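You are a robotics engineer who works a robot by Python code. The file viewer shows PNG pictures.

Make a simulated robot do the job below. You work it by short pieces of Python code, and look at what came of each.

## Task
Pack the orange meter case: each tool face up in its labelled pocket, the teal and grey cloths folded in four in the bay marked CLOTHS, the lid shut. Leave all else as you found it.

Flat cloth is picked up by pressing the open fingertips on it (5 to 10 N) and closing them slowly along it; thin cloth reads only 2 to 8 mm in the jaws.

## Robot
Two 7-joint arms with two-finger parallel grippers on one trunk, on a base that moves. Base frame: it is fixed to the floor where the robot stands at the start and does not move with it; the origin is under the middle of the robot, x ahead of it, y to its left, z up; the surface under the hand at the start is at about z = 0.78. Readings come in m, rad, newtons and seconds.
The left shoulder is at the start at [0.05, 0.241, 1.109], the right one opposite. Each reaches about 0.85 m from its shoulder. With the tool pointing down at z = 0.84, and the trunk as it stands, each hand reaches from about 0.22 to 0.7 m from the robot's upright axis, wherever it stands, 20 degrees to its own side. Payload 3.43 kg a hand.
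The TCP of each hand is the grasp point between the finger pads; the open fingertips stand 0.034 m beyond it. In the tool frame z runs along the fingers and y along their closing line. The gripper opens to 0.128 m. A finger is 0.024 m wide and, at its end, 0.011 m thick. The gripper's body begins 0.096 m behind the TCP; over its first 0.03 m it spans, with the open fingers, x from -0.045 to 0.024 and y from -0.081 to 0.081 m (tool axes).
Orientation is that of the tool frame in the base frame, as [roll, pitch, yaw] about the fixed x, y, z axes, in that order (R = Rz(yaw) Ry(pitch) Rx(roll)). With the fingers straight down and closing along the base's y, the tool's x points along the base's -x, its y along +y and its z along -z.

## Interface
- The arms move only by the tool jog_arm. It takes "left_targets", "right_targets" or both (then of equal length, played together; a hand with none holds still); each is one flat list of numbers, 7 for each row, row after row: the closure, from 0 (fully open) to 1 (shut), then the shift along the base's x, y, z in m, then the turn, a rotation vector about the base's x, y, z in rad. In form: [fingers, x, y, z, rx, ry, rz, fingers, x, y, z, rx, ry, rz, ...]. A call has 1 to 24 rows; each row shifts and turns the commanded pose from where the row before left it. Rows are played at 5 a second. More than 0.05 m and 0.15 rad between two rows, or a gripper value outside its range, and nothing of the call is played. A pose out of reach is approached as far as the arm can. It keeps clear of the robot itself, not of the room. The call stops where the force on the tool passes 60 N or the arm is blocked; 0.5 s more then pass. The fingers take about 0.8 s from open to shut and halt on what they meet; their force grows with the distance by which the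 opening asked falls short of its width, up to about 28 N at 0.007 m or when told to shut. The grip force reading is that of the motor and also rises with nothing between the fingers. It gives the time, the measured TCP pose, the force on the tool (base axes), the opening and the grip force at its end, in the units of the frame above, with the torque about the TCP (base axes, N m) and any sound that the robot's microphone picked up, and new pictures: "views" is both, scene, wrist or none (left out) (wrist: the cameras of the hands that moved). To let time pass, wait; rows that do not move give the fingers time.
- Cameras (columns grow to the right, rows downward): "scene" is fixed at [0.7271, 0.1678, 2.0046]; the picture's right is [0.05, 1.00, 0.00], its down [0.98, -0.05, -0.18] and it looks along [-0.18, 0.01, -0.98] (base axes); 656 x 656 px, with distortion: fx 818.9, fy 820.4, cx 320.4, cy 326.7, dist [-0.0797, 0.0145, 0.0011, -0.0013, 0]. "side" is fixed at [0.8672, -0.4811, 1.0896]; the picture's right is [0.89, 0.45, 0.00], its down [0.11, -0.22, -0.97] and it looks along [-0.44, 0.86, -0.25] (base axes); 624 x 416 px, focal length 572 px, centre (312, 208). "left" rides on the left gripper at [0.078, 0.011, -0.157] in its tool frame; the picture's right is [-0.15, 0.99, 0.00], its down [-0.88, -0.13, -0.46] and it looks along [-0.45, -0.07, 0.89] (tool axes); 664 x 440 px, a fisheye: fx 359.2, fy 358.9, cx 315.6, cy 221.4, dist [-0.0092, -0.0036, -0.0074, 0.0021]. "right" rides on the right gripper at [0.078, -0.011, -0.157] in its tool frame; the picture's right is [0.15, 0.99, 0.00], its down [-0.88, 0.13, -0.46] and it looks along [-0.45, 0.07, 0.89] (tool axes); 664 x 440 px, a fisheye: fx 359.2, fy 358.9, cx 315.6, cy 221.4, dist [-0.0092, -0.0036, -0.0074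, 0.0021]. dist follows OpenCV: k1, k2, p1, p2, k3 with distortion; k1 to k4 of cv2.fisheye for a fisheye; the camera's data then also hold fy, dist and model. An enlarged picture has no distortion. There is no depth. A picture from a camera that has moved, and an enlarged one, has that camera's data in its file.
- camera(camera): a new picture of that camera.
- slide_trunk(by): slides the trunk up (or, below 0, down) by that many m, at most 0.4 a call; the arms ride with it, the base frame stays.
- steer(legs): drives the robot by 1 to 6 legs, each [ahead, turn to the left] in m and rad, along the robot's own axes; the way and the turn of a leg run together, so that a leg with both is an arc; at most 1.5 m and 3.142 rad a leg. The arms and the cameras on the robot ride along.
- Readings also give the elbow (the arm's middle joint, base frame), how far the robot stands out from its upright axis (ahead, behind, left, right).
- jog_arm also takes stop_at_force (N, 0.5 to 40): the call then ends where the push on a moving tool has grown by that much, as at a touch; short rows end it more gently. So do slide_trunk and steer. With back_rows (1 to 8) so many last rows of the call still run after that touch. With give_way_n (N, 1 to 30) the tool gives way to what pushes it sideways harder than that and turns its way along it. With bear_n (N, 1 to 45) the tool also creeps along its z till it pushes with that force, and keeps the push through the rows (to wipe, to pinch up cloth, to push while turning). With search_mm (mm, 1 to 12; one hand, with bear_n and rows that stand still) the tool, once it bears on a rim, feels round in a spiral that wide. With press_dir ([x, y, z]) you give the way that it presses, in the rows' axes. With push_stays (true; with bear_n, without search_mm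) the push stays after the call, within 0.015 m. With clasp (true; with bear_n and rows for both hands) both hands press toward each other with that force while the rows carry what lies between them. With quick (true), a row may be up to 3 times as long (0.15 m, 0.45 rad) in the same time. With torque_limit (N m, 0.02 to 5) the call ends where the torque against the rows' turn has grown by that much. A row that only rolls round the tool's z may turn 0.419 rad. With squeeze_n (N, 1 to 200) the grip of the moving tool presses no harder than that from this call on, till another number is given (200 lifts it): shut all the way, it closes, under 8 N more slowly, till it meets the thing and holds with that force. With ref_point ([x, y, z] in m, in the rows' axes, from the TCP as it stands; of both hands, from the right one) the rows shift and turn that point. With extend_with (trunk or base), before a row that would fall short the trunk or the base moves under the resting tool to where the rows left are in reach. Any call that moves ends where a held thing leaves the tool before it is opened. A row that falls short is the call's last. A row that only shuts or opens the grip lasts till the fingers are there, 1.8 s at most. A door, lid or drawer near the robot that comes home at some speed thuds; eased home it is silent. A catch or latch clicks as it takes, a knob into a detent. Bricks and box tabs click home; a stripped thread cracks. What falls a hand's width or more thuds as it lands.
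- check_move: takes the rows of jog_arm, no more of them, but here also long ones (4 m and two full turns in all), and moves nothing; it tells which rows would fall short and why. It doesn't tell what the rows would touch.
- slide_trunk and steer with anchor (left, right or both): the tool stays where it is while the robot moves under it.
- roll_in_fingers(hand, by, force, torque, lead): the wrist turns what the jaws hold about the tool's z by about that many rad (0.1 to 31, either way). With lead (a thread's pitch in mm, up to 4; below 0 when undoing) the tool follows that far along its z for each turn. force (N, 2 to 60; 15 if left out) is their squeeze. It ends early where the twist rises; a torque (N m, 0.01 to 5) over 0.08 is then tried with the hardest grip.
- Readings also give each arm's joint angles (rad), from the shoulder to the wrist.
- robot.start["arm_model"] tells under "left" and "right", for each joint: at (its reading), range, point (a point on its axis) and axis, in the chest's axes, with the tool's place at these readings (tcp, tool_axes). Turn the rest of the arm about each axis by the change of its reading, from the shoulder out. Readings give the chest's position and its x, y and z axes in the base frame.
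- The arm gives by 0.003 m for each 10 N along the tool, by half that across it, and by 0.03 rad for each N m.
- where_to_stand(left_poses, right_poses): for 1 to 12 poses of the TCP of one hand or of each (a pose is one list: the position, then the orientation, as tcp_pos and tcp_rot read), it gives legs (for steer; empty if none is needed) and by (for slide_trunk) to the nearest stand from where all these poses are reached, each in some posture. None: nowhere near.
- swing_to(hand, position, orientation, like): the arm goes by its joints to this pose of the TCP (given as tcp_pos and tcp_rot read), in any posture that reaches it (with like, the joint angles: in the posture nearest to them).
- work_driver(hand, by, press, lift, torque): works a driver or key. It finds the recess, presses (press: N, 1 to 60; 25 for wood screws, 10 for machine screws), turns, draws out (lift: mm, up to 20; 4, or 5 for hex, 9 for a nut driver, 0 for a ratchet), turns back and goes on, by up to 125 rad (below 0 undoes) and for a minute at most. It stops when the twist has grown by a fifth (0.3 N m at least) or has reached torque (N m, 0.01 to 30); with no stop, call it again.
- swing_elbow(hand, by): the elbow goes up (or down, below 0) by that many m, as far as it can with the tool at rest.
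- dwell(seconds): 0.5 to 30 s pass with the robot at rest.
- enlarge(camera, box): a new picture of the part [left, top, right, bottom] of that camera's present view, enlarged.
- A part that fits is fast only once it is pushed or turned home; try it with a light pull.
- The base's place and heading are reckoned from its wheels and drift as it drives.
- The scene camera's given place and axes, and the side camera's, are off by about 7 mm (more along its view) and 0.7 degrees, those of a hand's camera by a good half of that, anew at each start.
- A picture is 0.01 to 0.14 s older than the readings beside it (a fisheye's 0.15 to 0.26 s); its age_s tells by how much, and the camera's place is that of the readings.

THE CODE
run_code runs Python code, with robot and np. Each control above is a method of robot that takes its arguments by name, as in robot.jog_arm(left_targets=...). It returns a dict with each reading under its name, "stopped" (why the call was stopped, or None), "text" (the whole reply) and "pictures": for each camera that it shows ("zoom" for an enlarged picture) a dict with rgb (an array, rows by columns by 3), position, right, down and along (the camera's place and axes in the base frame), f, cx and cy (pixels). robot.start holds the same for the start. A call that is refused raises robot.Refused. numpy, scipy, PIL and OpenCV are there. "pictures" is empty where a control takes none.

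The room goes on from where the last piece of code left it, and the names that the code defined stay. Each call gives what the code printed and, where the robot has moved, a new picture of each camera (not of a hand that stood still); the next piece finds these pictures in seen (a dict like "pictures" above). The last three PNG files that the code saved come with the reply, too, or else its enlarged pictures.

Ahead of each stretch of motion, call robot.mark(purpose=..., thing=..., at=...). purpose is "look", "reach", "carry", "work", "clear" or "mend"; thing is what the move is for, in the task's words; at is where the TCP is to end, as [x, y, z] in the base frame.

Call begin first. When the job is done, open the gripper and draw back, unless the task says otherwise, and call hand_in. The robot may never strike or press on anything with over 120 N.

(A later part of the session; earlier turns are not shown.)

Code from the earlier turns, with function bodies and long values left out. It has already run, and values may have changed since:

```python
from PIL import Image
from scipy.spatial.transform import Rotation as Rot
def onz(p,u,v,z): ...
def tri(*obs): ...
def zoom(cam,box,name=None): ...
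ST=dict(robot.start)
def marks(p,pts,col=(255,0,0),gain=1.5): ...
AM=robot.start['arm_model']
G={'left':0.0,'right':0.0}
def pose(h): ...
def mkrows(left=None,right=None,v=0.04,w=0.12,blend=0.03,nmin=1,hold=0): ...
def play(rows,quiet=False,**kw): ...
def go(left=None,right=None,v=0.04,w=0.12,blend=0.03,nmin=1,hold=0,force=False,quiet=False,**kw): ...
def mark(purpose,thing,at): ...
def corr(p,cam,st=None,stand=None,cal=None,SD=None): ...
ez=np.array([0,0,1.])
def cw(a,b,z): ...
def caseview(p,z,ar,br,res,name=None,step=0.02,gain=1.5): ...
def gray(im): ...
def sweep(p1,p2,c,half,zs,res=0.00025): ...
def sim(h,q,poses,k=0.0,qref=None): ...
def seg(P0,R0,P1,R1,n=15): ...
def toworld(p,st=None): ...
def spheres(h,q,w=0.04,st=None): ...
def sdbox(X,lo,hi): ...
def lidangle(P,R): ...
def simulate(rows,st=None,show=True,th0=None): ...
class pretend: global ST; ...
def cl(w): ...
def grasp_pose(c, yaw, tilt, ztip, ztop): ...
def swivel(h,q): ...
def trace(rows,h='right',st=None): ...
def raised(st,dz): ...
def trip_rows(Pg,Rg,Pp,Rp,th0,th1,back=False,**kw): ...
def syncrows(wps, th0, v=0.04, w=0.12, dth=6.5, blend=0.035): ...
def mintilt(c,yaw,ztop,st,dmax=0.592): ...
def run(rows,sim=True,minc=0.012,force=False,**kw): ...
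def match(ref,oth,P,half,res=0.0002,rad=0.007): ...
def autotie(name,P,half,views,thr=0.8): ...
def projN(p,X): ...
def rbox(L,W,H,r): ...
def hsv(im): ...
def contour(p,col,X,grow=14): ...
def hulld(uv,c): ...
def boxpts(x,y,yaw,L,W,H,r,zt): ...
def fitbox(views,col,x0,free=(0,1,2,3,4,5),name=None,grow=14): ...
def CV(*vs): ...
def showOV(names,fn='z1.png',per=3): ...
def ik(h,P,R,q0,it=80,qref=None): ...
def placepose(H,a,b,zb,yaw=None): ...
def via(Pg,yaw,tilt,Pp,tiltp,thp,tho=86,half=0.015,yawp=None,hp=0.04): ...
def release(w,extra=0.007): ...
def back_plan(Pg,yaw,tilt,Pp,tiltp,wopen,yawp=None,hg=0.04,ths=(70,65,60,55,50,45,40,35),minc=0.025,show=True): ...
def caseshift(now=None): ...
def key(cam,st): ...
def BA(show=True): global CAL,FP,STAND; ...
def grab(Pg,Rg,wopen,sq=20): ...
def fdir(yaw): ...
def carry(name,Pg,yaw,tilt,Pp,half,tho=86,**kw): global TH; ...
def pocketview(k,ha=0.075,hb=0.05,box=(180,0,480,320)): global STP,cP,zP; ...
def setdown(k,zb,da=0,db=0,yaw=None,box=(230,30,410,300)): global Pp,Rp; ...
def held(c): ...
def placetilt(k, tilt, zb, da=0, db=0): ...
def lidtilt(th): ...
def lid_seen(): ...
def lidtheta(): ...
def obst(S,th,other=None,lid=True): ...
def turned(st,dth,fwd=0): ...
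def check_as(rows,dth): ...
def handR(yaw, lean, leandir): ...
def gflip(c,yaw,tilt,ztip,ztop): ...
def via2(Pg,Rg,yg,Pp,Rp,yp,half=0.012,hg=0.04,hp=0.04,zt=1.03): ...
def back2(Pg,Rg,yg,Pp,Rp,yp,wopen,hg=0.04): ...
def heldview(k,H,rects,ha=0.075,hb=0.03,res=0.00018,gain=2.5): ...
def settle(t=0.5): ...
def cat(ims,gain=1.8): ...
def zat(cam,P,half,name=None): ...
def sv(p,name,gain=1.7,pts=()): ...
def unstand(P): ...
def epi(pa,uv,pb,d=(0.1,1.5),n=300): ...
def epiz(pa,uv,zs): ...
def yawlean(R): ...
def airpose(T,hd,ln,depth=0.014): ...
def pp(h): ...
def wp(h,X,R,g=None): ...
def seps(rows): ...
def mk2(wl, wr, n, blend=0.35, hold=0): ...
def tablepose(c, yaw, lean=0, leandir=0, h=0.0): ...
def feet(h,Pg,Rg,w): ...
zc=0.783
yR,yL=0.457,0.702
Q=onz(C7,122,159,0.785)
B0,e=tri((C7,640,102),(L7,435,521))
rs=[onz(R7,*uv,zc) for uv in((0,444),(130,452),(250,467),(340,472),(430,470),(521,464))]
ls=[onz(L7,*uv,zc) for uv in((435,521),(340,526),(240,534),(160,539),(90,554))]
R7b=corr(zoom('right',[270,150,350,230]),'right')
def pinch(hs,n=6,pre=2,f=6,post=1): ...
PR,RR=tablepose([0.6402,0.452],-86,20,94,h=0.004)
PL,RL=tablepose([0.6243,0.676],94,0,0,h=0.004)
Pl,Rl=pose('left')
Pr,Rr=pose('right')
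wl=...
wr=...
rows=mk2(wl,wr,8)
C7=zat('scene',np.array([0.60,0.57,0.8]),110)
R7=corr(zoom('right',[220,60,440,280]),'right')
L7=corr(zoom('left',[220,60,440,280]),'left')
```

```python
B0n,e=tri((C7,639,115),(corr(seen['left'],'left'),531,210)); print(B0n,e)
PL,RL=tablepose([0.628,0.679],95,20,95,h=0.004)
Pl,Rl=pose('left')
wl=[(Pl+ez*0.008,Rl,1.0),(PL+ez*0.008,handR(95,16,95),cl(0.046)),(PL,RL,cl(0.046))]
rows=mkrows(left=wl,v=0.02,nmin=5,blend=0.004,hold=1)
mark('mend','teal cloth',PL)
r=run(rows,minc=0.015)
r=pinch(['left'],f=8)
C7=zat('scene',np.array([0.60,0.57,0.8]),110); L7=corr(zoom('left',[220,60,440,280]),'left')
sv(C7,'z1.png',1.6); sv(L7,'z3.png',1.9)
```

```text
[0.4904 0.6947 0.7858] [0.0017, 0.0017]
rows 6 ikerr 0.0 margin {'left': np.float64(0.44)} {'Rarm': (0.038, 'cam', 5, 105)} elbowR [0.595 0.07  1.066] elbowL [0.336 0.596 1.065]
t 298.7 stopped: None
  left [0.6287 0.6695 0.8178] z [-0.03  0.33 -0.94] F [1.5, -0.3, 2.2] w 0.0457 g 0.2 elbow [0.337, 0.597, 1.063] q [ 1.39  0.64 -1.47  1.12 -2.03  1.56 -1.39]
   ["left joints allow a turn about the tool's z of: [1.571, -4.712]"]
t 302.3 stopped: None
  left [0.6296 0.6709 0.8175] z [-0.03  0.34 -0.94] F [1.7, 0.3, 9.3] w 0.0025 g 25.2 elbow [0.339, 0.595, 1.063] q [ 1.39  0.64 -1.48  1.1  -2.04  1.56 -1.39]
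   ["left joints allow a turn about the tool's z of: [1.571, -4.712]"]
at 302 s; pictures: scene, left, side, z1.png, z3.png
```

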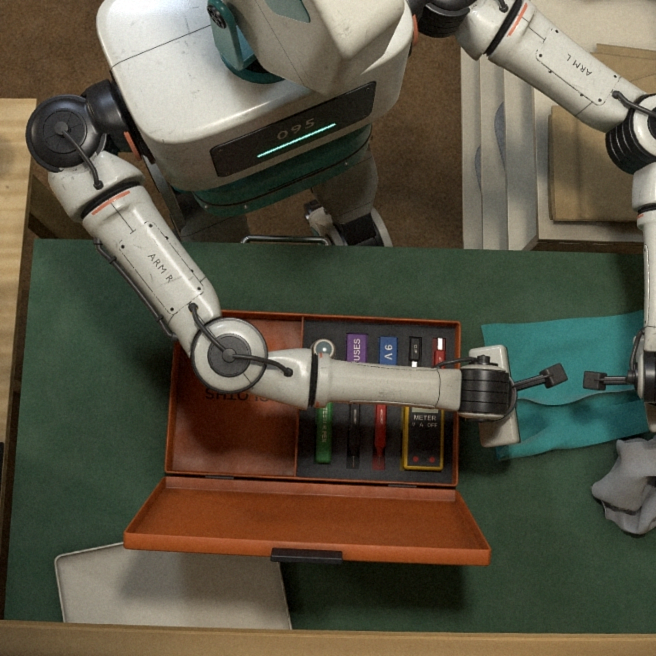

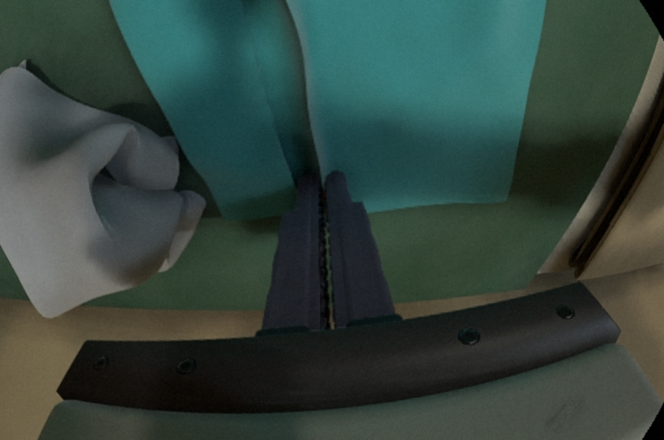

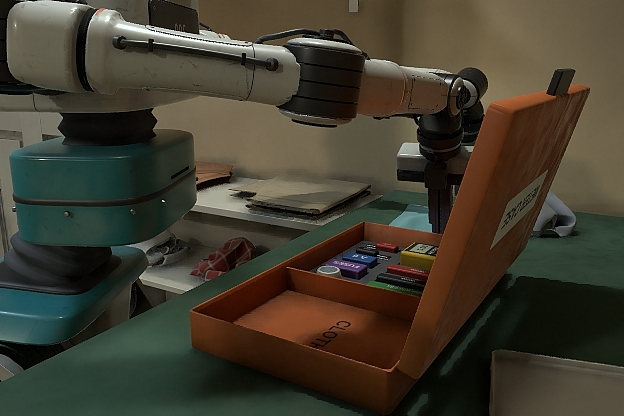

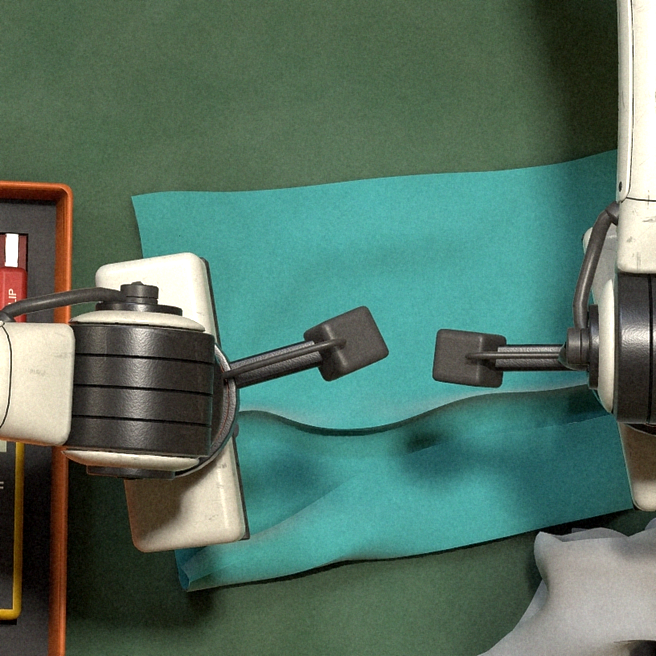

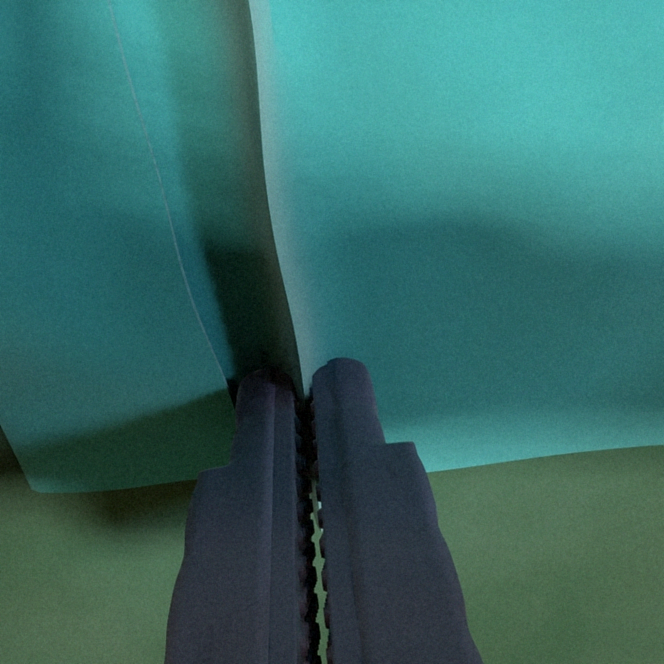

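```python
DL=DR=0.026
a,b=pp('left'),pp('right'); print(a,b,np.linalg.norm(a-b))
wl=[wp('left',[0.631,0.681,0.85],handR(94,20,92)),wp('left',[0.645,0.683,0.93],handR(90,20,85))]
wr=[wp('right',[0.641,0.454,0.85],handR(-87,21,92)),wp('right',[0.645,0.455,0.93],handR(-90,23,88))]
rows=mk2(wl,wr,8); print(seps(rows))
mark('work','teal cloth',wl[-1][0])
r=run(rows,minc=0.015); settle(0.5)
C7=zat('scene',np.array([0.62,0.57,0.86]),110); R7=corr(zoom('right',[150,0,480,330]),'right'); L7=corr(zoom('left',[160,0,490,330]),'left')
sv(C7,'z1.png',1.6); sv(R7,'z2.png',1.8); sv(L7,'z3.png',1.9)
```

```text
[0.6287 0.6798 0.7931] [0.64   0.4542 0.7931] 0.22590830853347837
[0.226 0.227 0.227 0.227 0.228 0.228 0.228 0.228]
rows 8 ikerr 0.0 margin {'left': np.float64(0.31), 'right': np.float64(0.24)} {'Rarm': (0.041, 'cam', 0, 105)} elbowR [0.604 0.059 1.135] elbowL [0.339 0.596 1.135]
t 304.3 stopped: None
  left [0.6431 0.6744 0.9495] z [ 0.03  0.33 -0.94] F [0.4, 0.8, -0.4] w 0.0025 g 25.1 elbow [0.34, 0.598, 1.121] q [ 1.61  0.64 -1.42  1.1  -1.97  1.73 -1.55]
  right [0.6445 0.4445 0.95  ] z [ 0.01  0.38 -0.92] F [-1.1, 0.7, -2.9] w 0.0025 g 28.3 elbow [0.607, 0.057, 1.134] q [ 1.65 -0.1  -1.48  1.03 -1.54  1.29 -0.05]
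   ["left joints allow a turn about the tool's z of: [1.396, -4.712]", "right joints allow a turn about the tool's z of: [2.967, -2.967]"]
at 306 s; pictures: scene, right, left, side, z1.png, z2.png, z3.png
```

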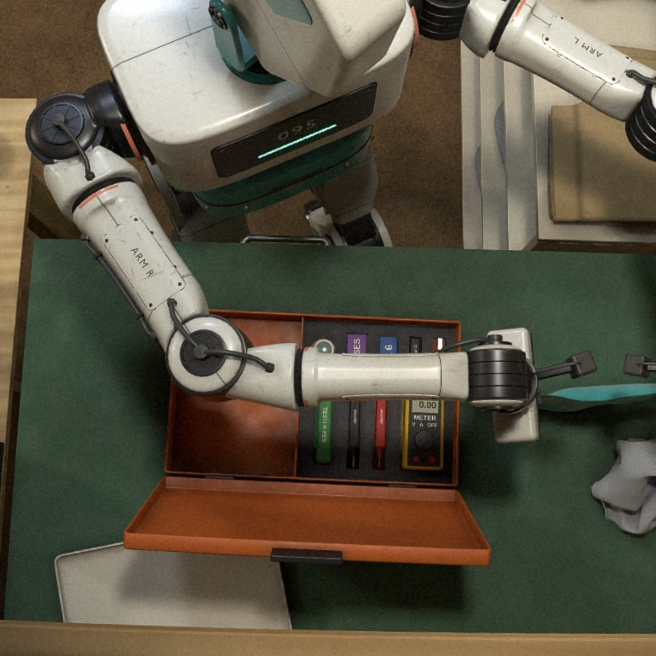

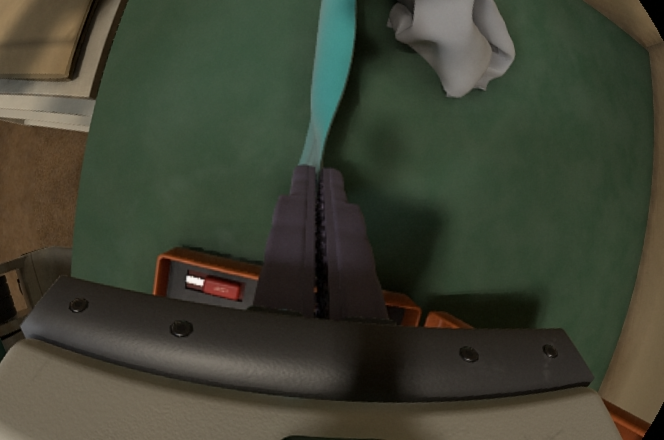

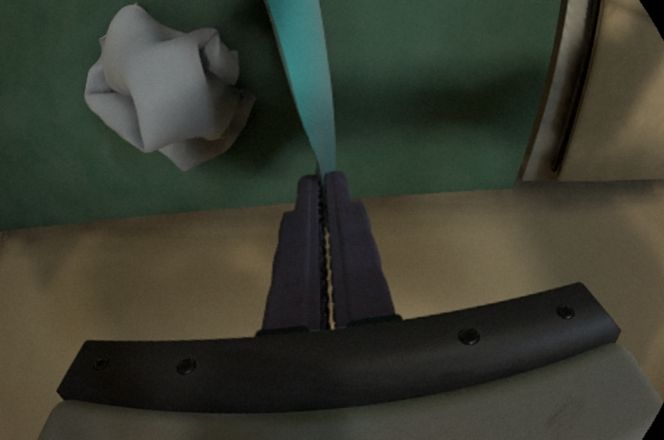

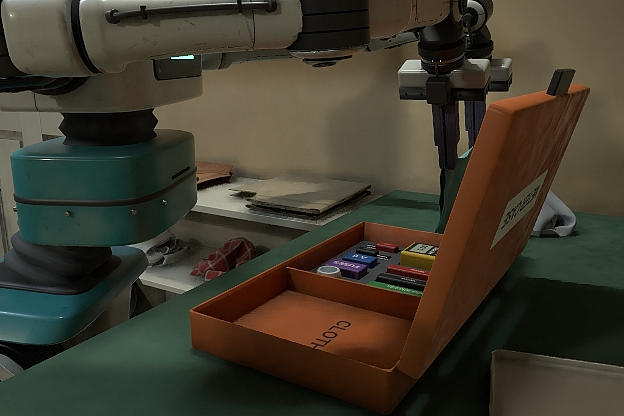

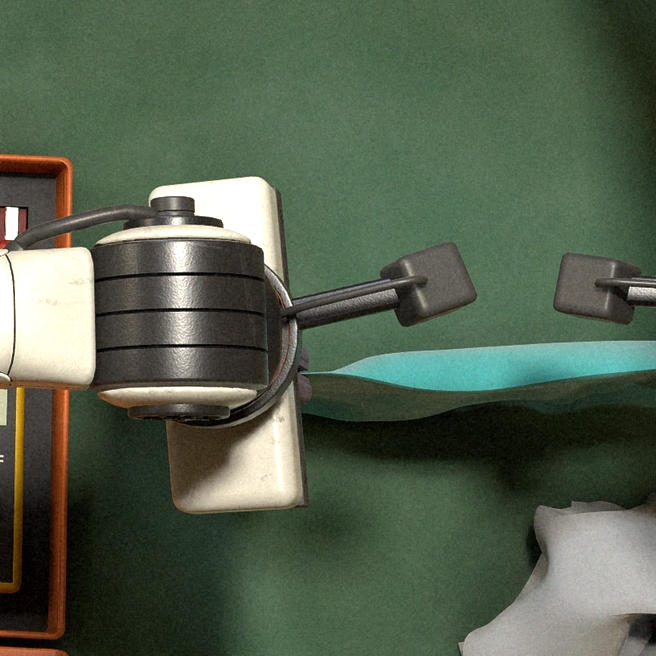

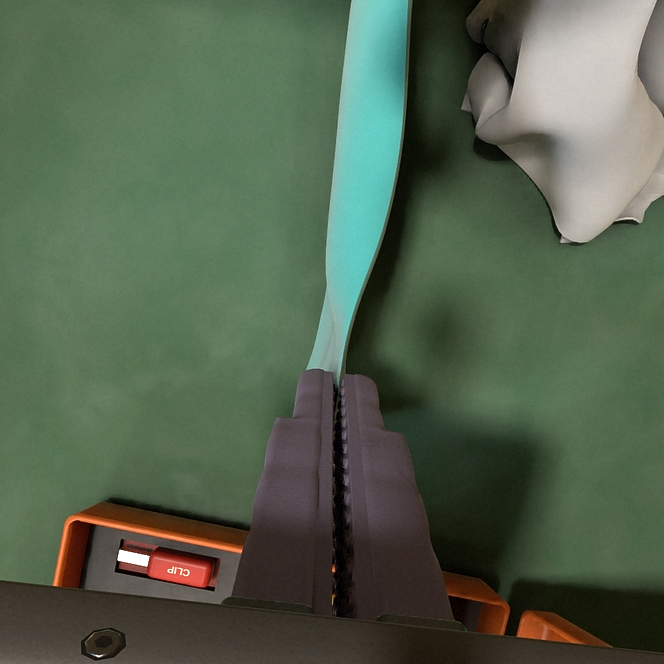

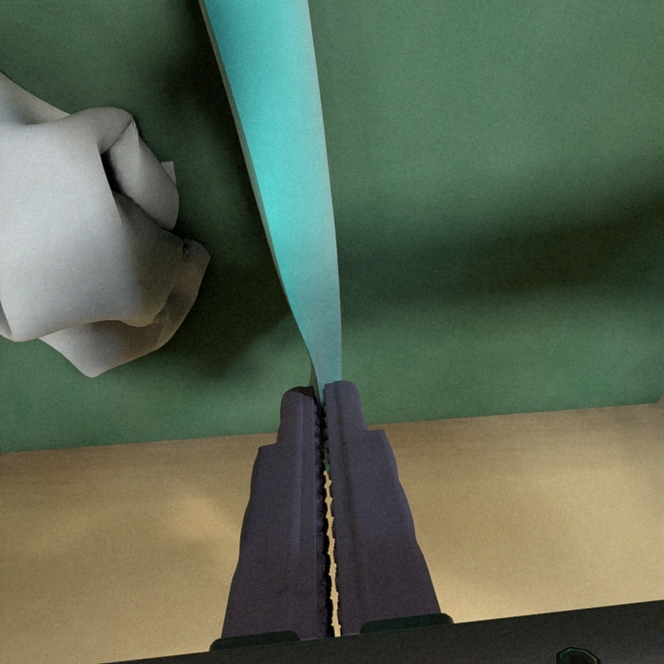

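```python
wl=[wp('left',[0.622,0.683,0.908],handR(90,20,75)),wp('left',[0.585,0.683,0.888],handR(90,22,60)),wp('left',[0.537,0.683,0.843],handR(90,25,40)),wp('left',[0.507,0.683,0.798],handR(90,28,28))]
wr=[wp('right',[0.622,0.455,0.908],handR(-90,24,85)),wp('right',[0.585,0.455,0.888],handR(-90,26,80)),wp('right',[0.537,0.455,0.843],handR(-90,28,74)),wp('right',[0.507,0.455,0.799],handR(-90,31,68))]
rows=mk2(wl,wr,11); print(seps(rows))
for h in rows: rows[h]=np.vstack([rows[h],[[cl(0.012)]+[0]*6],[[cl(0.022),0,0,0.002,0,0,0]],[[cl(0.022),-0.006,0,0.012,0,0,0]],[[cl(0.022),-0.008,-0.003,0.02,0,0,0]],[[cl(0.022),-0.003,-0.003,0.012,0,0,0]]])
r=run(rows,minc=0.015); settle(0.5)
C7=zat('scene',np.array([0.57,0.57,0.80]),110); R7=corr(zoom('right',[220,0,560,340]),'right'); L7=corr(zoom('left',[100,0,440,340]),'left'); S7=zat('side',np.array([0.55,0.6,0.80]),45)
Image.fromarray(cat([marks(C7,[],gain=1.6),marks(S7,[],gain=1.8)])).save('z1.png'); sv(R7,'z2.png',1.8); sv(L7,'z3.png',1.9)
```

```text
[0.228 0.228 0.228 0.228 0.228 0.228 0.228 0.228 0.228 0.228 0.228]
rows 16 ikerr 0.0 margin {'left': np.float64(0.31), 'right': np.float64(0.23)} {'Rarm': (0.052, 'cam', 0, 105)} elbowR [0.598 0.073 1.103] elbowL [0.083 0.644 1.102]
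t 310.3 stopped: None
  left [0.4798 0.6713 0.8681] z [ 0.42  0.23 -0.88] F [0.4, 0.7, 1.0] w 0.0225 g 0.1 elbow [0.083, 0.643, 1.1] q [ 1.25  1.51 -1.34  2.04 -1.96  1.11 -1.34]
  right [0.4852 0.4358 0.8672] z [ 0.2   0.48 -0.85] F [-2.2, 0.1, -2.7] w 0.0225 g 0.1 elbow [0.599, 0.071, 1.109] q [ 1.58 -0.15 -1.7   1.68 -2.08  1.18  0.78]
   ["left joints allow a turn about the tool's z of: [1.571, -4.363]", "right joints allow a turn about the tool's z of: [2.618, -2.967]"]
at 311 s; pictures: scene, right, left, side, z1.png, z2.png, z3.png
```

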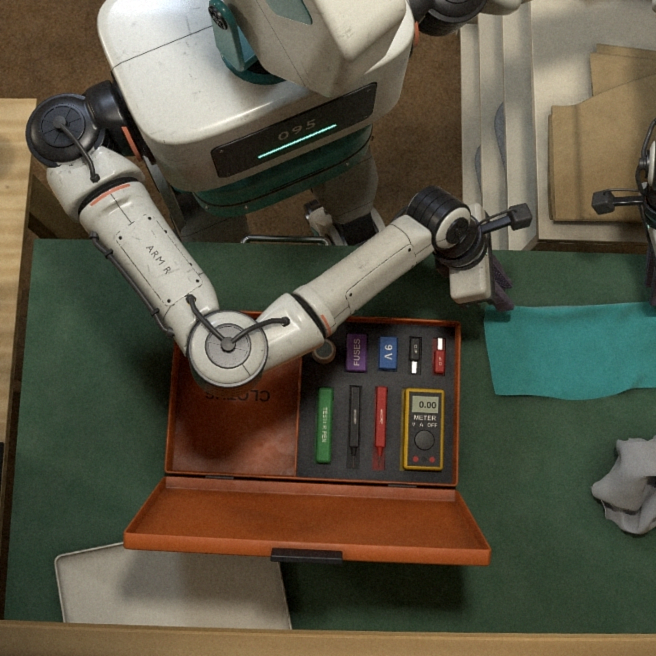

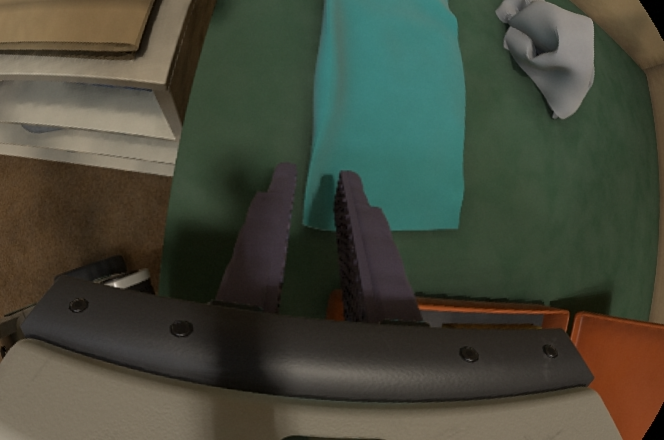

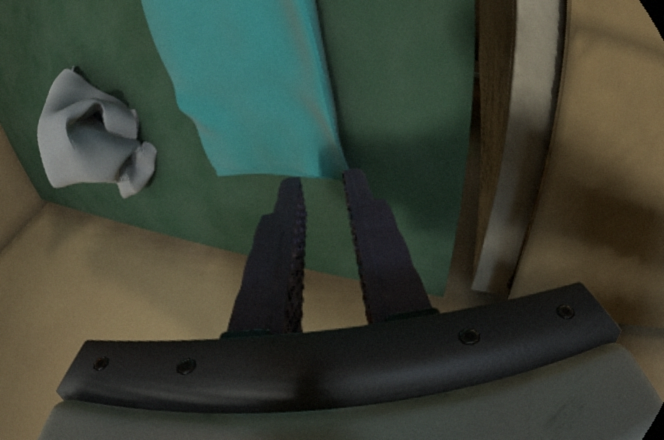

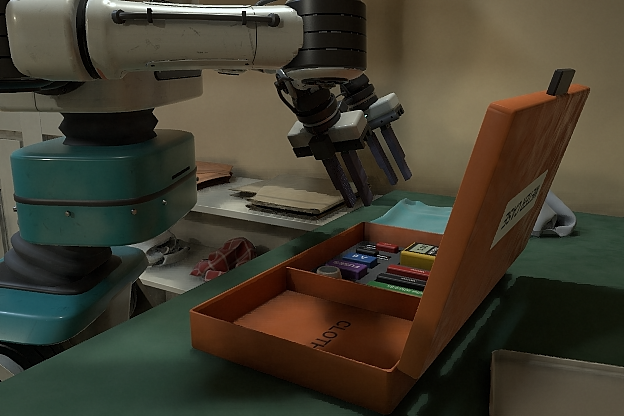

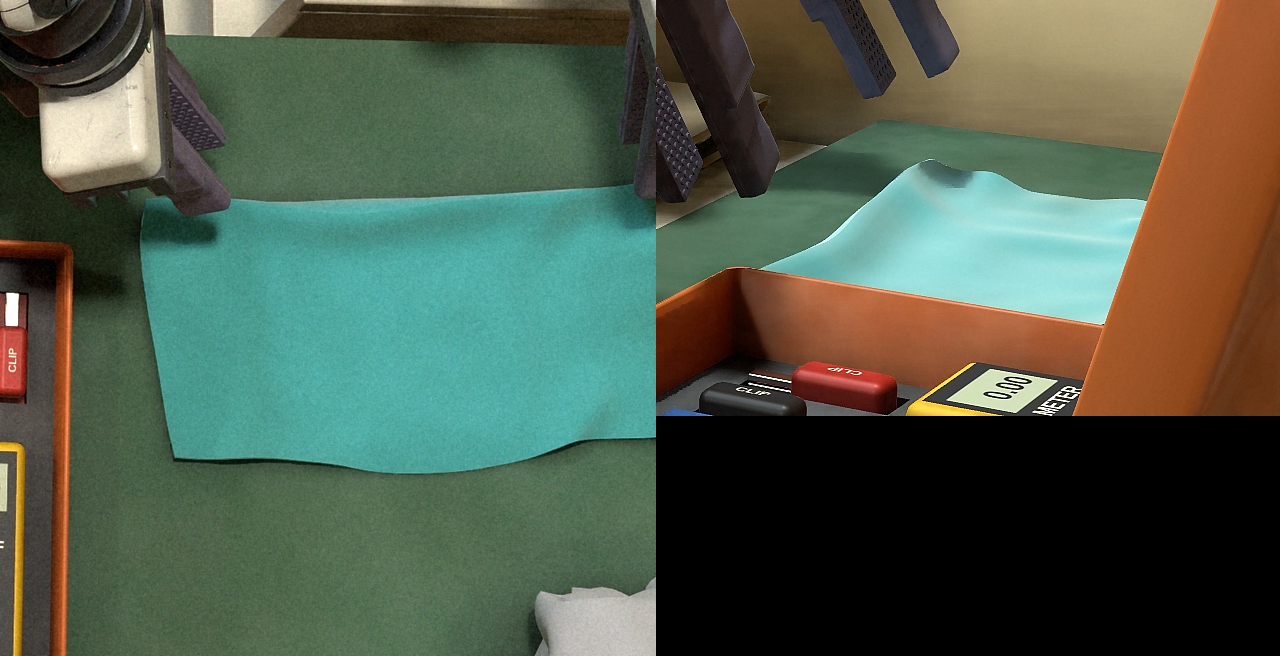

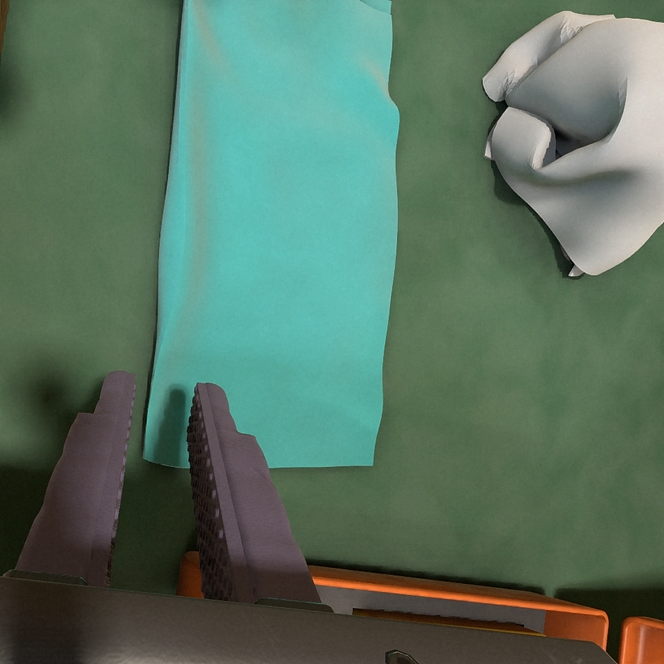

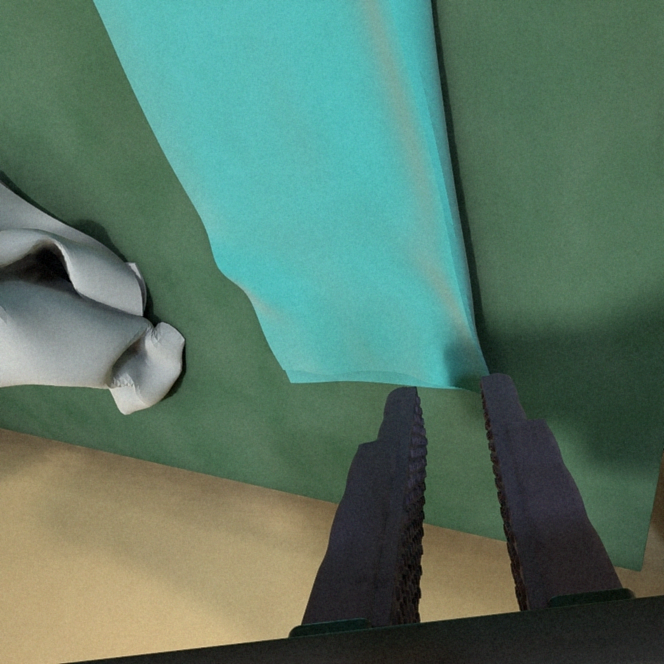

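```python
print('right end',onz(C7,144,198,0.79).round(4),onz(C7,174,457,0.787).round(4),onz(R7,143,459,0.79).round(4),onz(R7,373,466,0.787).round(4),onz(R7,275,467,0.785).round(4))
print('left end',onz(L7,289,382,0.785).round(4),onz(L7,400,385,0.786).round(4),onz(L7,480,390,0.792).round(4))
print('mid',onz(C7,410,198,0.793).round(4),onz(C7,415,473,0.786).round(4))
print(np.round(AM['left']['range'],2),np.round(AM['right']['range'],2))
```

```text
right end [0.494  0.4331 0.79  ] [0.6296 0.4391 0.787 ] [0.4954 0.4322 0.79  ] [0.6306 0.438  0.787 ] [0.5701 0.4332 0.785 ]
left end [0.6256 0.7099 0.785 ] [0.5495 0.7065 0.786 ] [0.502  0.7021 0.792 ]
mid [0.5    0.5715 0.793 ] [0.6427 0.5629 0.786 ]
[[-1.15  2.97]
 [-0.4   2.57]
 [-2.57  2.57]
 [ 0.03  2.51]
 [-2.86  2.86]
 [-2.01  2.01]
 [-3.    3.  ]] [[-1.15  2.97]
 [-0.4   2.57]
 [-2.57  2.57]
 [ 0.03  2.51]
 [-2.86  2.86]
 [-2.01  2.01]
 [-3.    3.  ]]
at 311 s; pictures: none, as the robot has not moved
```

```python
PL,RL=tablepose([0.570,0.570],183,20,3,h=0.006)
def chain(seq,st=None,show=True):
    st=dict(st or ST); 
    for wl_,wr_ in seq:
        with pretend(st):
            rows=mkrows(left=wl_,right=wr_)
            st,w=simulate(rows,st,show=show)
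    return st
for Pp,Rp in(([0.60,-0.15,0.95],handR(-90,20,20)),([0.66,-0.17,1.0],handR(-110,35,10)),([0.72,-0.16,1.05],handR(-100,50,10)),([0.55,-0.16,1.05],handR(-90,10,90))):
    print(Pp)
    wr=[(np.array([0.50,0.33,0.95]),handR(-90,28,72)),(np.array([0.58,0.05,0.98]),Rot.from_matrix([Rp,handR(-90,28,72)]).mean().as_matrix()),(np.array(Pp),Rp)]
    wl=[(PL+np.array([-0.01,0.04,0.06]),handR(150,22,10),cl(0.046)),(PL,RL)]
    c1=cw(-0.04,-0.115,0.96); c2=cw(0.095,-0.115,0.83)
    wl2=[(PL+ez*0.17,RL),(np.array([0.58,0.33,1.0]),handR(130,15,0)),(c1,handR(85,10,-20)),(c2,handR(85,25,-15))]
    try:
        st=chain([(wl,wr),(wl2,None)]); print('  qL',np.round(st['left_joint angles'],2),'qR',np.round(st['right_joint angles'],2))
    except Exception as e: print(e)
```

```text
[0.6, -0.15, 0.95]
rows 18 ikerr 0.0448 margin {'left': np.float64(0.49), 'right': np.float64(0.0)} {'Rfan': (-0.068, 'elbow', 14, 105)} elbowR [ 0.362 -0.413  1.087] elbowL [0.19  0.648 1.057]
rows 26 ikerr 0.0 margin {'left': np.float64(0.06)} {'Rfan': (-0.05, 'elbow', 0, 105), 'Rarm': (0.042, 'cam', 20, 105), 'Llid': (-0.0, 'finger', 25, 105), 'Llshelf': (0.054, 'wrist', 5, 105)} elbowR [ 0.362 -0.413  1.087] elbowL [0.472 0.337 1.08 ]
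  qL [ 1.48 -0.34 -1.69  1.18 -1.97  1.19 -0.42] qR [ 1.81  1.96 -1.42  2.51 -1.52  1.56 -0.56]
[0.66, -0.17, 1.0]
rows 19 ikerr 0.07 margin {'left': np.float64(0.49), 'right': np.float64(0.0)} {'Rfan': (-0.068, 'elbow', 14, 105)} elbowR [ 0.361 -0.413  1.077] elbowL [0.19  0.648 1.057]
rows 26 ikerr 0.0 margin {'left': np.float64(0.06)} {'Rfan': (-0.049, 'elbow', 25, 105), 'Llid': (-0.0, 'finger', 25, 105), 'Llshelf': (0.054, 'wrist', 5, 105)} elbowR [ 0.361 -0.413  1.077] elbowL [0.472 0.337 1.08 ]
  qL [ 1.48 -0.34 -1.69  1.18 -1.97  1.19 -0.42] qR [ 1.91  1.97 -1.4   2.51 -1.67  1.51 -0.29]
[0.72, -0.16, 1.05]
rows 19 ikerr 0.1035 margin {'left': np.float64(0.49), 'right': np.float64(0.0)} {'Rlid': (0.052, 'finger', 13, 105), 'Rfan': (-0.068, 'elbow', 13, 105)} elbowR [ 0.382 -0.411  1.079] elbowL [0.19  0.648 1.057]
rows 26 ikerr 0.0 margin {'left': np.float64(0.06)} {'Rfan': (-0.068, 'elbow', 0, 105), 'Llid': (-0.0, 'finger', 25, 105), 'Llshelf': (0.054, 'wrist', 5, 105)} elbowR [ 0.382 -0.411  1.079] elbowL [0.472 0.337 1.08 ]
  qL [ 1.48 -0.34 -1.69  1.18 -1.97  1.19 -0.42] qR [ 1.96  1.91 -1.44  2.48 -1.87  1.35 -0.44]
[0.55, -0.16, 1.05]
rows 18 ikerr 0.0 margin {'left': np.float64(0.49), 'right': np.float64(0.01)} {'Rfan': (-0.068, 'elbow', 14, 105), 'Rbox': (0.052, 'elbow', 10, 105)} elbowR [ 0.419 -0.405  1.11 ] elbowL [0.19  0.648 1.057]
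rows 26 ikerr 0.0 margin {'left': np.float64(0.06)} {'Rfan': (-0.068, 'elbow', 0, 105), 'Llid': (-0.0, 'finger', 25, 105), 'Llshelf': (0.054, 'wrist', 5, 105)} elbowR [ 0.419 -0.405  1.11 ] elbowL [0.472 0.337 1.08 ]
  qL [ 1.48 -0.34 -1.69  1.18 -1.97  1.19 -0.42] qR [ 1.78  1.76 -1.01  2.3  -0.94  1.99 -0.45]
at 311 s; pictures: none, as the robot has not moved
```

```python
PL,RL=tablepose([0.539,0.570],3,21,3,h=0.007)
def lean2(yaw,ax,ay):
    # fingers swung toward +x by ax and toward +y by ay (deg)
    d=np.array([np.tan(np.radians(ax)),np.tan(np.radians(ay))]); return handR(yaw,np.degrees(np.arctan(np.linalg.norm(d))),np.degrees(np.arctan2(d[1],d[0])))
wl1=[(np.array([0.505,0.62,0.885]),handR(45,24,18),cl(0.04)),(PL+np.array([0,0.003,0.03]),handR(6,21,4),cl(0.048)),(PL,RL,cl(0.048))]
wr1=[(np.array([0.52,0.39,0.93]),handR(-115,26,85),cl(0.03)),(np.array([0.60,0.36,1.0]),lean2(-177,-10,18),cl(0.036))]
wl2=[wp('left',[0.539,0.565,0.88],RL),wp('left',[0.535,0.44,0.955],handR(3,27,3))]
wr3=[wp('right',[0.582,0.435,0.99],lean2(-177,-10,20)),wp('right',[0.570,0.44,0.953],lean2(-177,-10,20))]
st=chain([(wl1,wr1),(wl2,None),(None,wr3)]); print(np.round(st['left_joint angles'],2),np.round(st['right_joint angles'],2))
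wl4=[(np.array([0.48,0.50,1.0]),handR(3,27,3))]
for R4 in(lean2(-185,-10,0),lean2(-185,-10,-15),lean2(-185,-10,15)):
  for b0,b1 in((-0.05,-0.18),(-0.18,-0.045)):
    wr4=[wp('right',[0.60,0.30,0.99],lean2(-180,-10,10)),wp('right',cw(0.04,b0,0.96),R4),wp('right',cw(0.04,b1,0.805),R4)]
    s2=chain([(wl4,wr4)],st); print('   ',np.round(s2['right_joint angles'],2))
```

```text
rows 16 ikerr 0.0 margin {'left': np.float64(0.31), 'right': np.float64(0.27)} {} elbowR [0.633 0.003 1.137] elbowL [0.158 0.653 1.081]
rows 7 ikerr 0.0 margin {'left': np.float64(0.2)} {'Rarm': (0.052, 'finger', 6, 105)} elbowR [0.633 0.003 1.137] elbowL [0.212 0.649 1.131]
rows 3 ikerr 0.0 margin {'right': np.float64(0.28)} {'Rarm': (0.014, 'finger', 2, 105)} elbowR [0.605 0.062 1.13 ] elbowL [0.212 0.649 1.131]
[ 1.69  1.09 -1.38  2.31 -1.7   1.46 -2.23] [ 1.63 -0.12 -1.34  1.11 -1.47  1.44  1.56]
rows 15 ikerr 0.0 margin {'left': np.float64(0.19), 'right': np.float64(0.3)} {'Rlid': (-0.014, 'cam', 14, 105), 'Rfan': (0.043, 'elbow', 14, 105), 'Rbox': (0.025, 'elbow', 14, 105), 'Rarm': (0.02, 'finger', 0, 105)} elbowR [ 0.592 -0.289  1.114] elbowL [0.129 0.652 1.126]
    [ 1.64  1.08 -1.8   1.99 -1.44  1.45  1.35]
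rows 19 ikerr 0.0 margin {'left': np.float64(0.19), 'right': np.float64(0.27)} {'Rlid': (-0.014, 'cam', 18, 105), 'Rarm': (0.02, 'finger', 0, 105)} elbowR [ 0.647 -0.164  1.131] elbowL [0.129 0.652 1.126]
    [ 1.68  0.64 -1.86  1.71 -1.33  1.36  1.48]
rows 15 ikerr 0.0 margin {'left': np.float64(0.19), 'right': np.float64(0.24)} {'Rlid': (-0.01, 'cam', 14, 105), 'Rarm': (0.02, 'finger', 0, 105)} elbowR [ 0.627 -0.217  1.163] elbowL [0.129 0.652 1.126]
    [ 1.86  0.8  -2.12  1.89 -1.35  1.48  1.46]
rows 18 ikerr 0.0 margin {'left': np.float64(0.19), 'right': np.float64(0.25)} {'Rlid': (-0.01, 'cam', 17, 105), 'Rarm': (0.02, 'finger', 0, 105)} elbowR [ 0.646 -0.081  1.172] elbowL [0.129 0.652 1.126]
    [ 1.82  0.35 -2.11  1.52 -1.16  1.44  1.48]
rows 16 ikerr 0.0 margin {'left': np.float64(0.19), 'right': np.float64(0.33)} {'Rlid': (-0.015, 'cam', 14, 105), 'Rfan': (-0.023, 'elbow', 15, 105), 'Rbox': (0.006, 'elbow', 11, 105), 'Rarm': (0.02, 'finger', 0, 105)} elbowR [ 0.545 -0.338  1.08 ] elbowL [0.129 0.652 1.126]
    [ 1.26  1.29 -1.4   2.03 -1.43  1.34  1.16]
rows 19 ikerr 0.0 margin {'left': np.float64(0.19), 'right': np.float64(0.33)} {'Rlid': (-0.018, 'cam', 18, 105), 'Rfan': (0.004, 'elbow', 12, 105), 'Rbox': (0.002, 'elbow', 16, 105), 'Rarm': (0.02, 'finger', 0, 105)} elbowR [ 0.623 -0.233  1.069] elbowL [0.129 0.652 1.126]
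    [ 1.38  0.87 -1.5   1.85 -1.48  1.32  1.41]
at 311 s; pictures: none, as the robot has not moved
```

```python
rows=mkrows(left=wl1,right=wr1,w=0.135)
mark('reach','teal cloth',PL)
r=run(rows,minc=0.015)
mark('work','teal cloth',PL)
r=pinch(['left'],f=8)
C7=zat('scene',np.array([0.57,0.57,0.80]),110); L7=corr(zoom('left',[160,40,490,370]),'left'); S7=zat('side',np.array([0.55,0.57,0.80]),45)
sv(C7,'z1.png',1.6); sv(L7,'z2.png',1.9); sv(S7,'z3.png',1.8)
```

```text
rows 14 ikerr 0.0 margin {'left': np.float64(0.31), 'right': np.float64(0.27)} {} elbowR [0.633 0.003 1.137] elbowL [0.158 0.653 1.08 ]
t 314.0 stopped: None
  left [0.528  0.5697 0.8239] z [ 0.35  0.02 -0.94] F [0.3, 0.2, 0.1] w 0.0465 g 0.0 elbow [0.159, 0.652, 1.076] q [ 1.26  1.25 -1.42  2.   -1.87  1.15 -2.69]
  right [0.601  0.3608 1.    ] z [-0.17  0.31 -0.94] F [-2.2, 0.7, -2.0] w 0.0355 g 0.0 elbow [0.6339, 0.0, 1.136] q [ 1.64  0.1  -1.3   1.33 -1.41  1.53  1.58]
   ["left joints allow a turn about the tool's z of: [0.349, -5.76]", "right joints allow a turn about the tool's z of: [1.396, -4.538]"]
t 318.9 stopped: None
  left [0.5327 0.5695 0.818 ] z [ 0.36  0.02 -0.93] F [1.4, -1.4, 9.2] w 0.0022 g 23.2 elbow [0.162, 0.652, 1.073] q [ 1.24  1.24 -1.42  1.98 -1.89  1.13 -2.69]
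   ["left joints allow a turn about the tool's z of: [0.349, -5.76]"]
at 319 s; pictures: scene, right, left, side, z1.png, z2.png, z3.png
```

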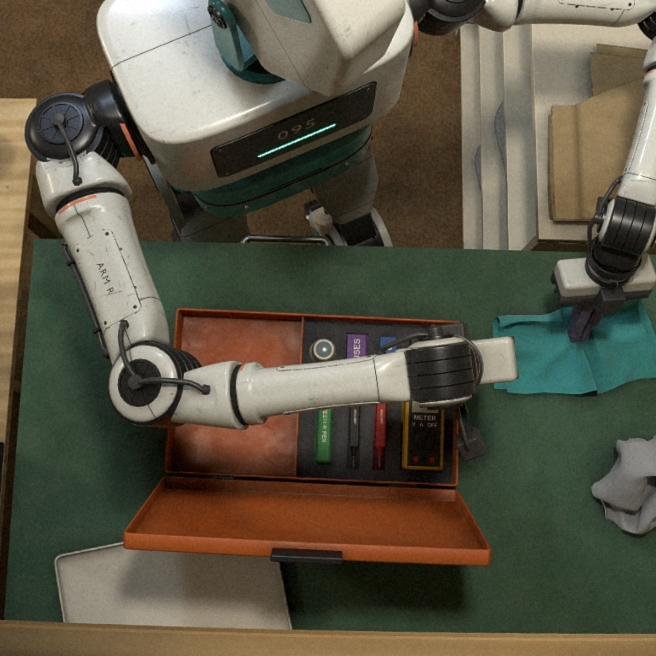

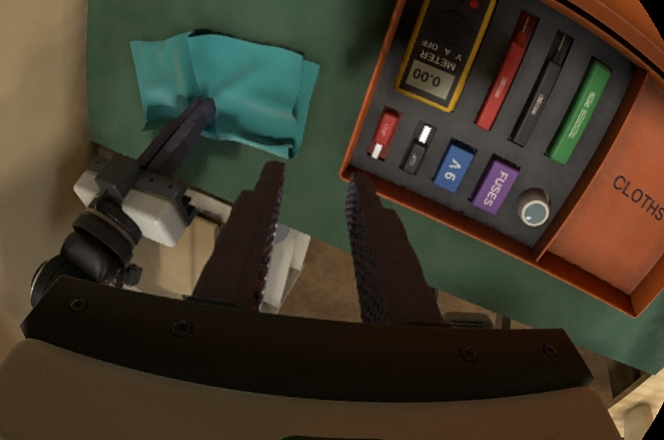

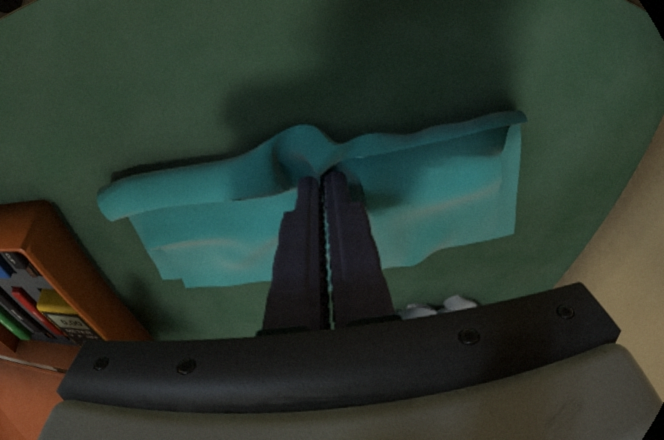

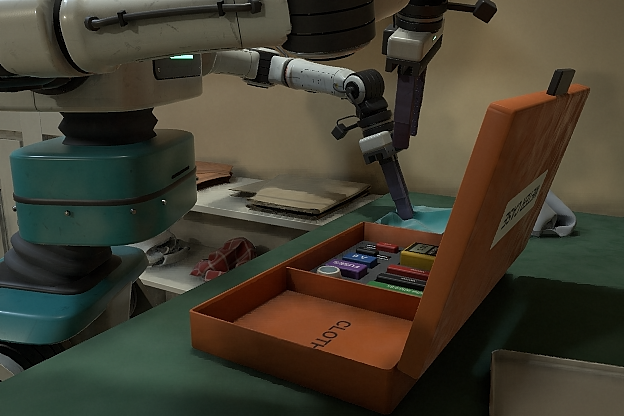

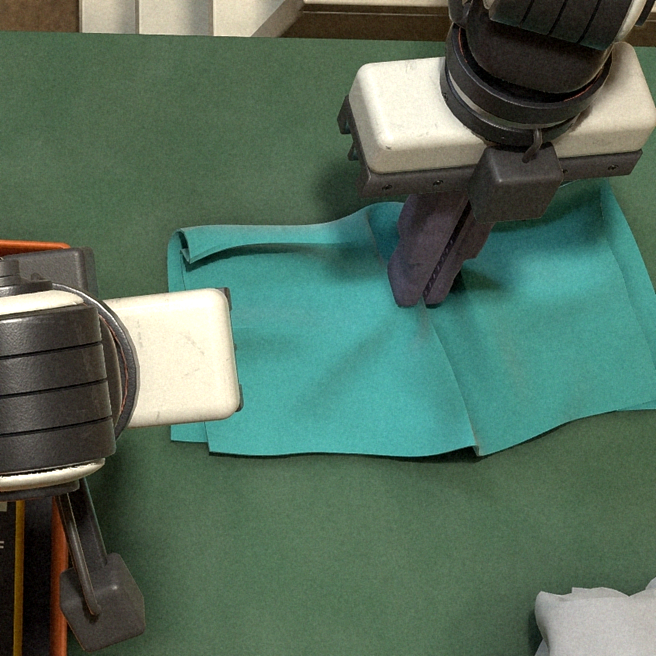

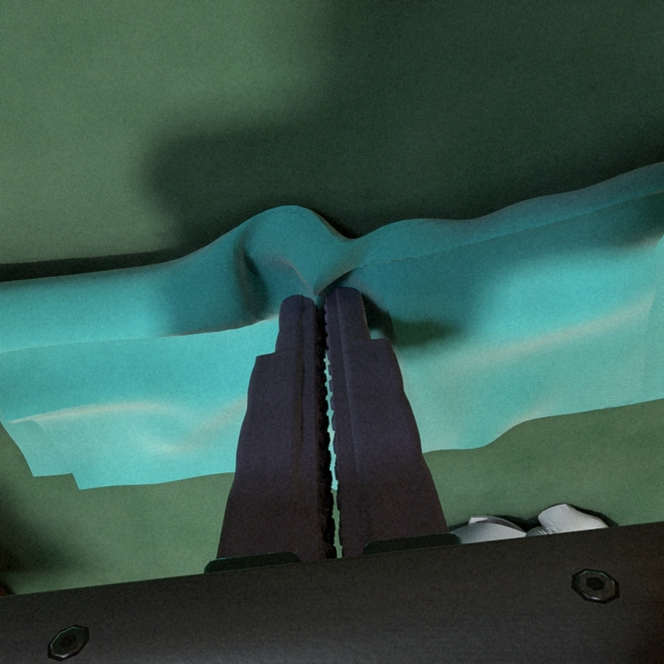

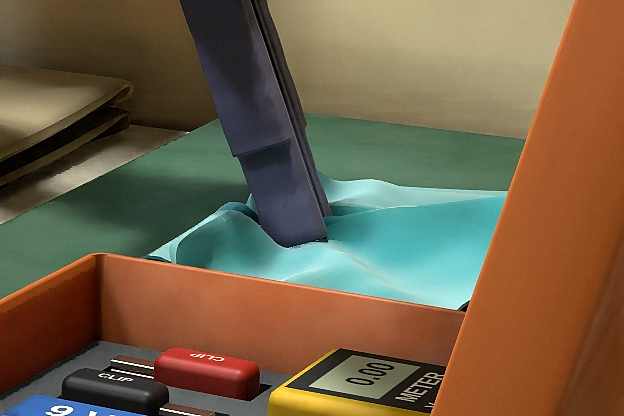

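```python
mark('mend','teal cloth',pose('left')[0])
rows={'left':np.array([[cl(w)]+[0]*6 for w in(0.012,0.02,0.03,0.04,0.048)])}
r=play(rows,bear_n=6,squeeze_n=200)
Pl,Rl=pose('left')
go(left=[(Pl+np.array([-0.004,0,0.02]),Rl),(Pl+np.array([-0.02,0,0.04]),Rl)],v=0.02); settle()
C7=zat('scene',np.array([0.57,0.57,0.80]),110); L7=corr(zoom('left',[90,0,560,440]),'left'); R7=corr(zoom('right',[110,0,340,200]),'right')
sv(C7,'z1.png',1.6); sv(L7,'z2.png',1.9); sv(R7,'z3.png',1.8)
```

```text
t 320.7 stopped: None
  left [0.5327 0.5683 0.8181] z [ 0.36  0.02 -0.93] F [1.0, -1.8, 6.6] w 0.0465 g 0.0 elbow [0.163, 0.652, 1.073] q [ 1.24  1.24 -1.42  1.98 -1.89  1.13 -2.69]
   ["left joints allow a turn about the tool's z of: [0.349, -5.76]"]
t 321.7 stopped: None
  left [0.5113 0.5698 0.8542] z [ 0.35  0.02 -0.94] F [1.0, -0.4, -0.6] w 0.0478 g 0.1 elbow [0.141, 0.652, 1.086] q [ 1.29  1.31 -1.37  2.06 -1.82  1.22 -2.7 ]
   ["left joints allow a turn about the tool's z of: [0.175, -5.585]"]
at 322 s; pictures: scene, left, side, z1.png, z2.png, z3.png
```

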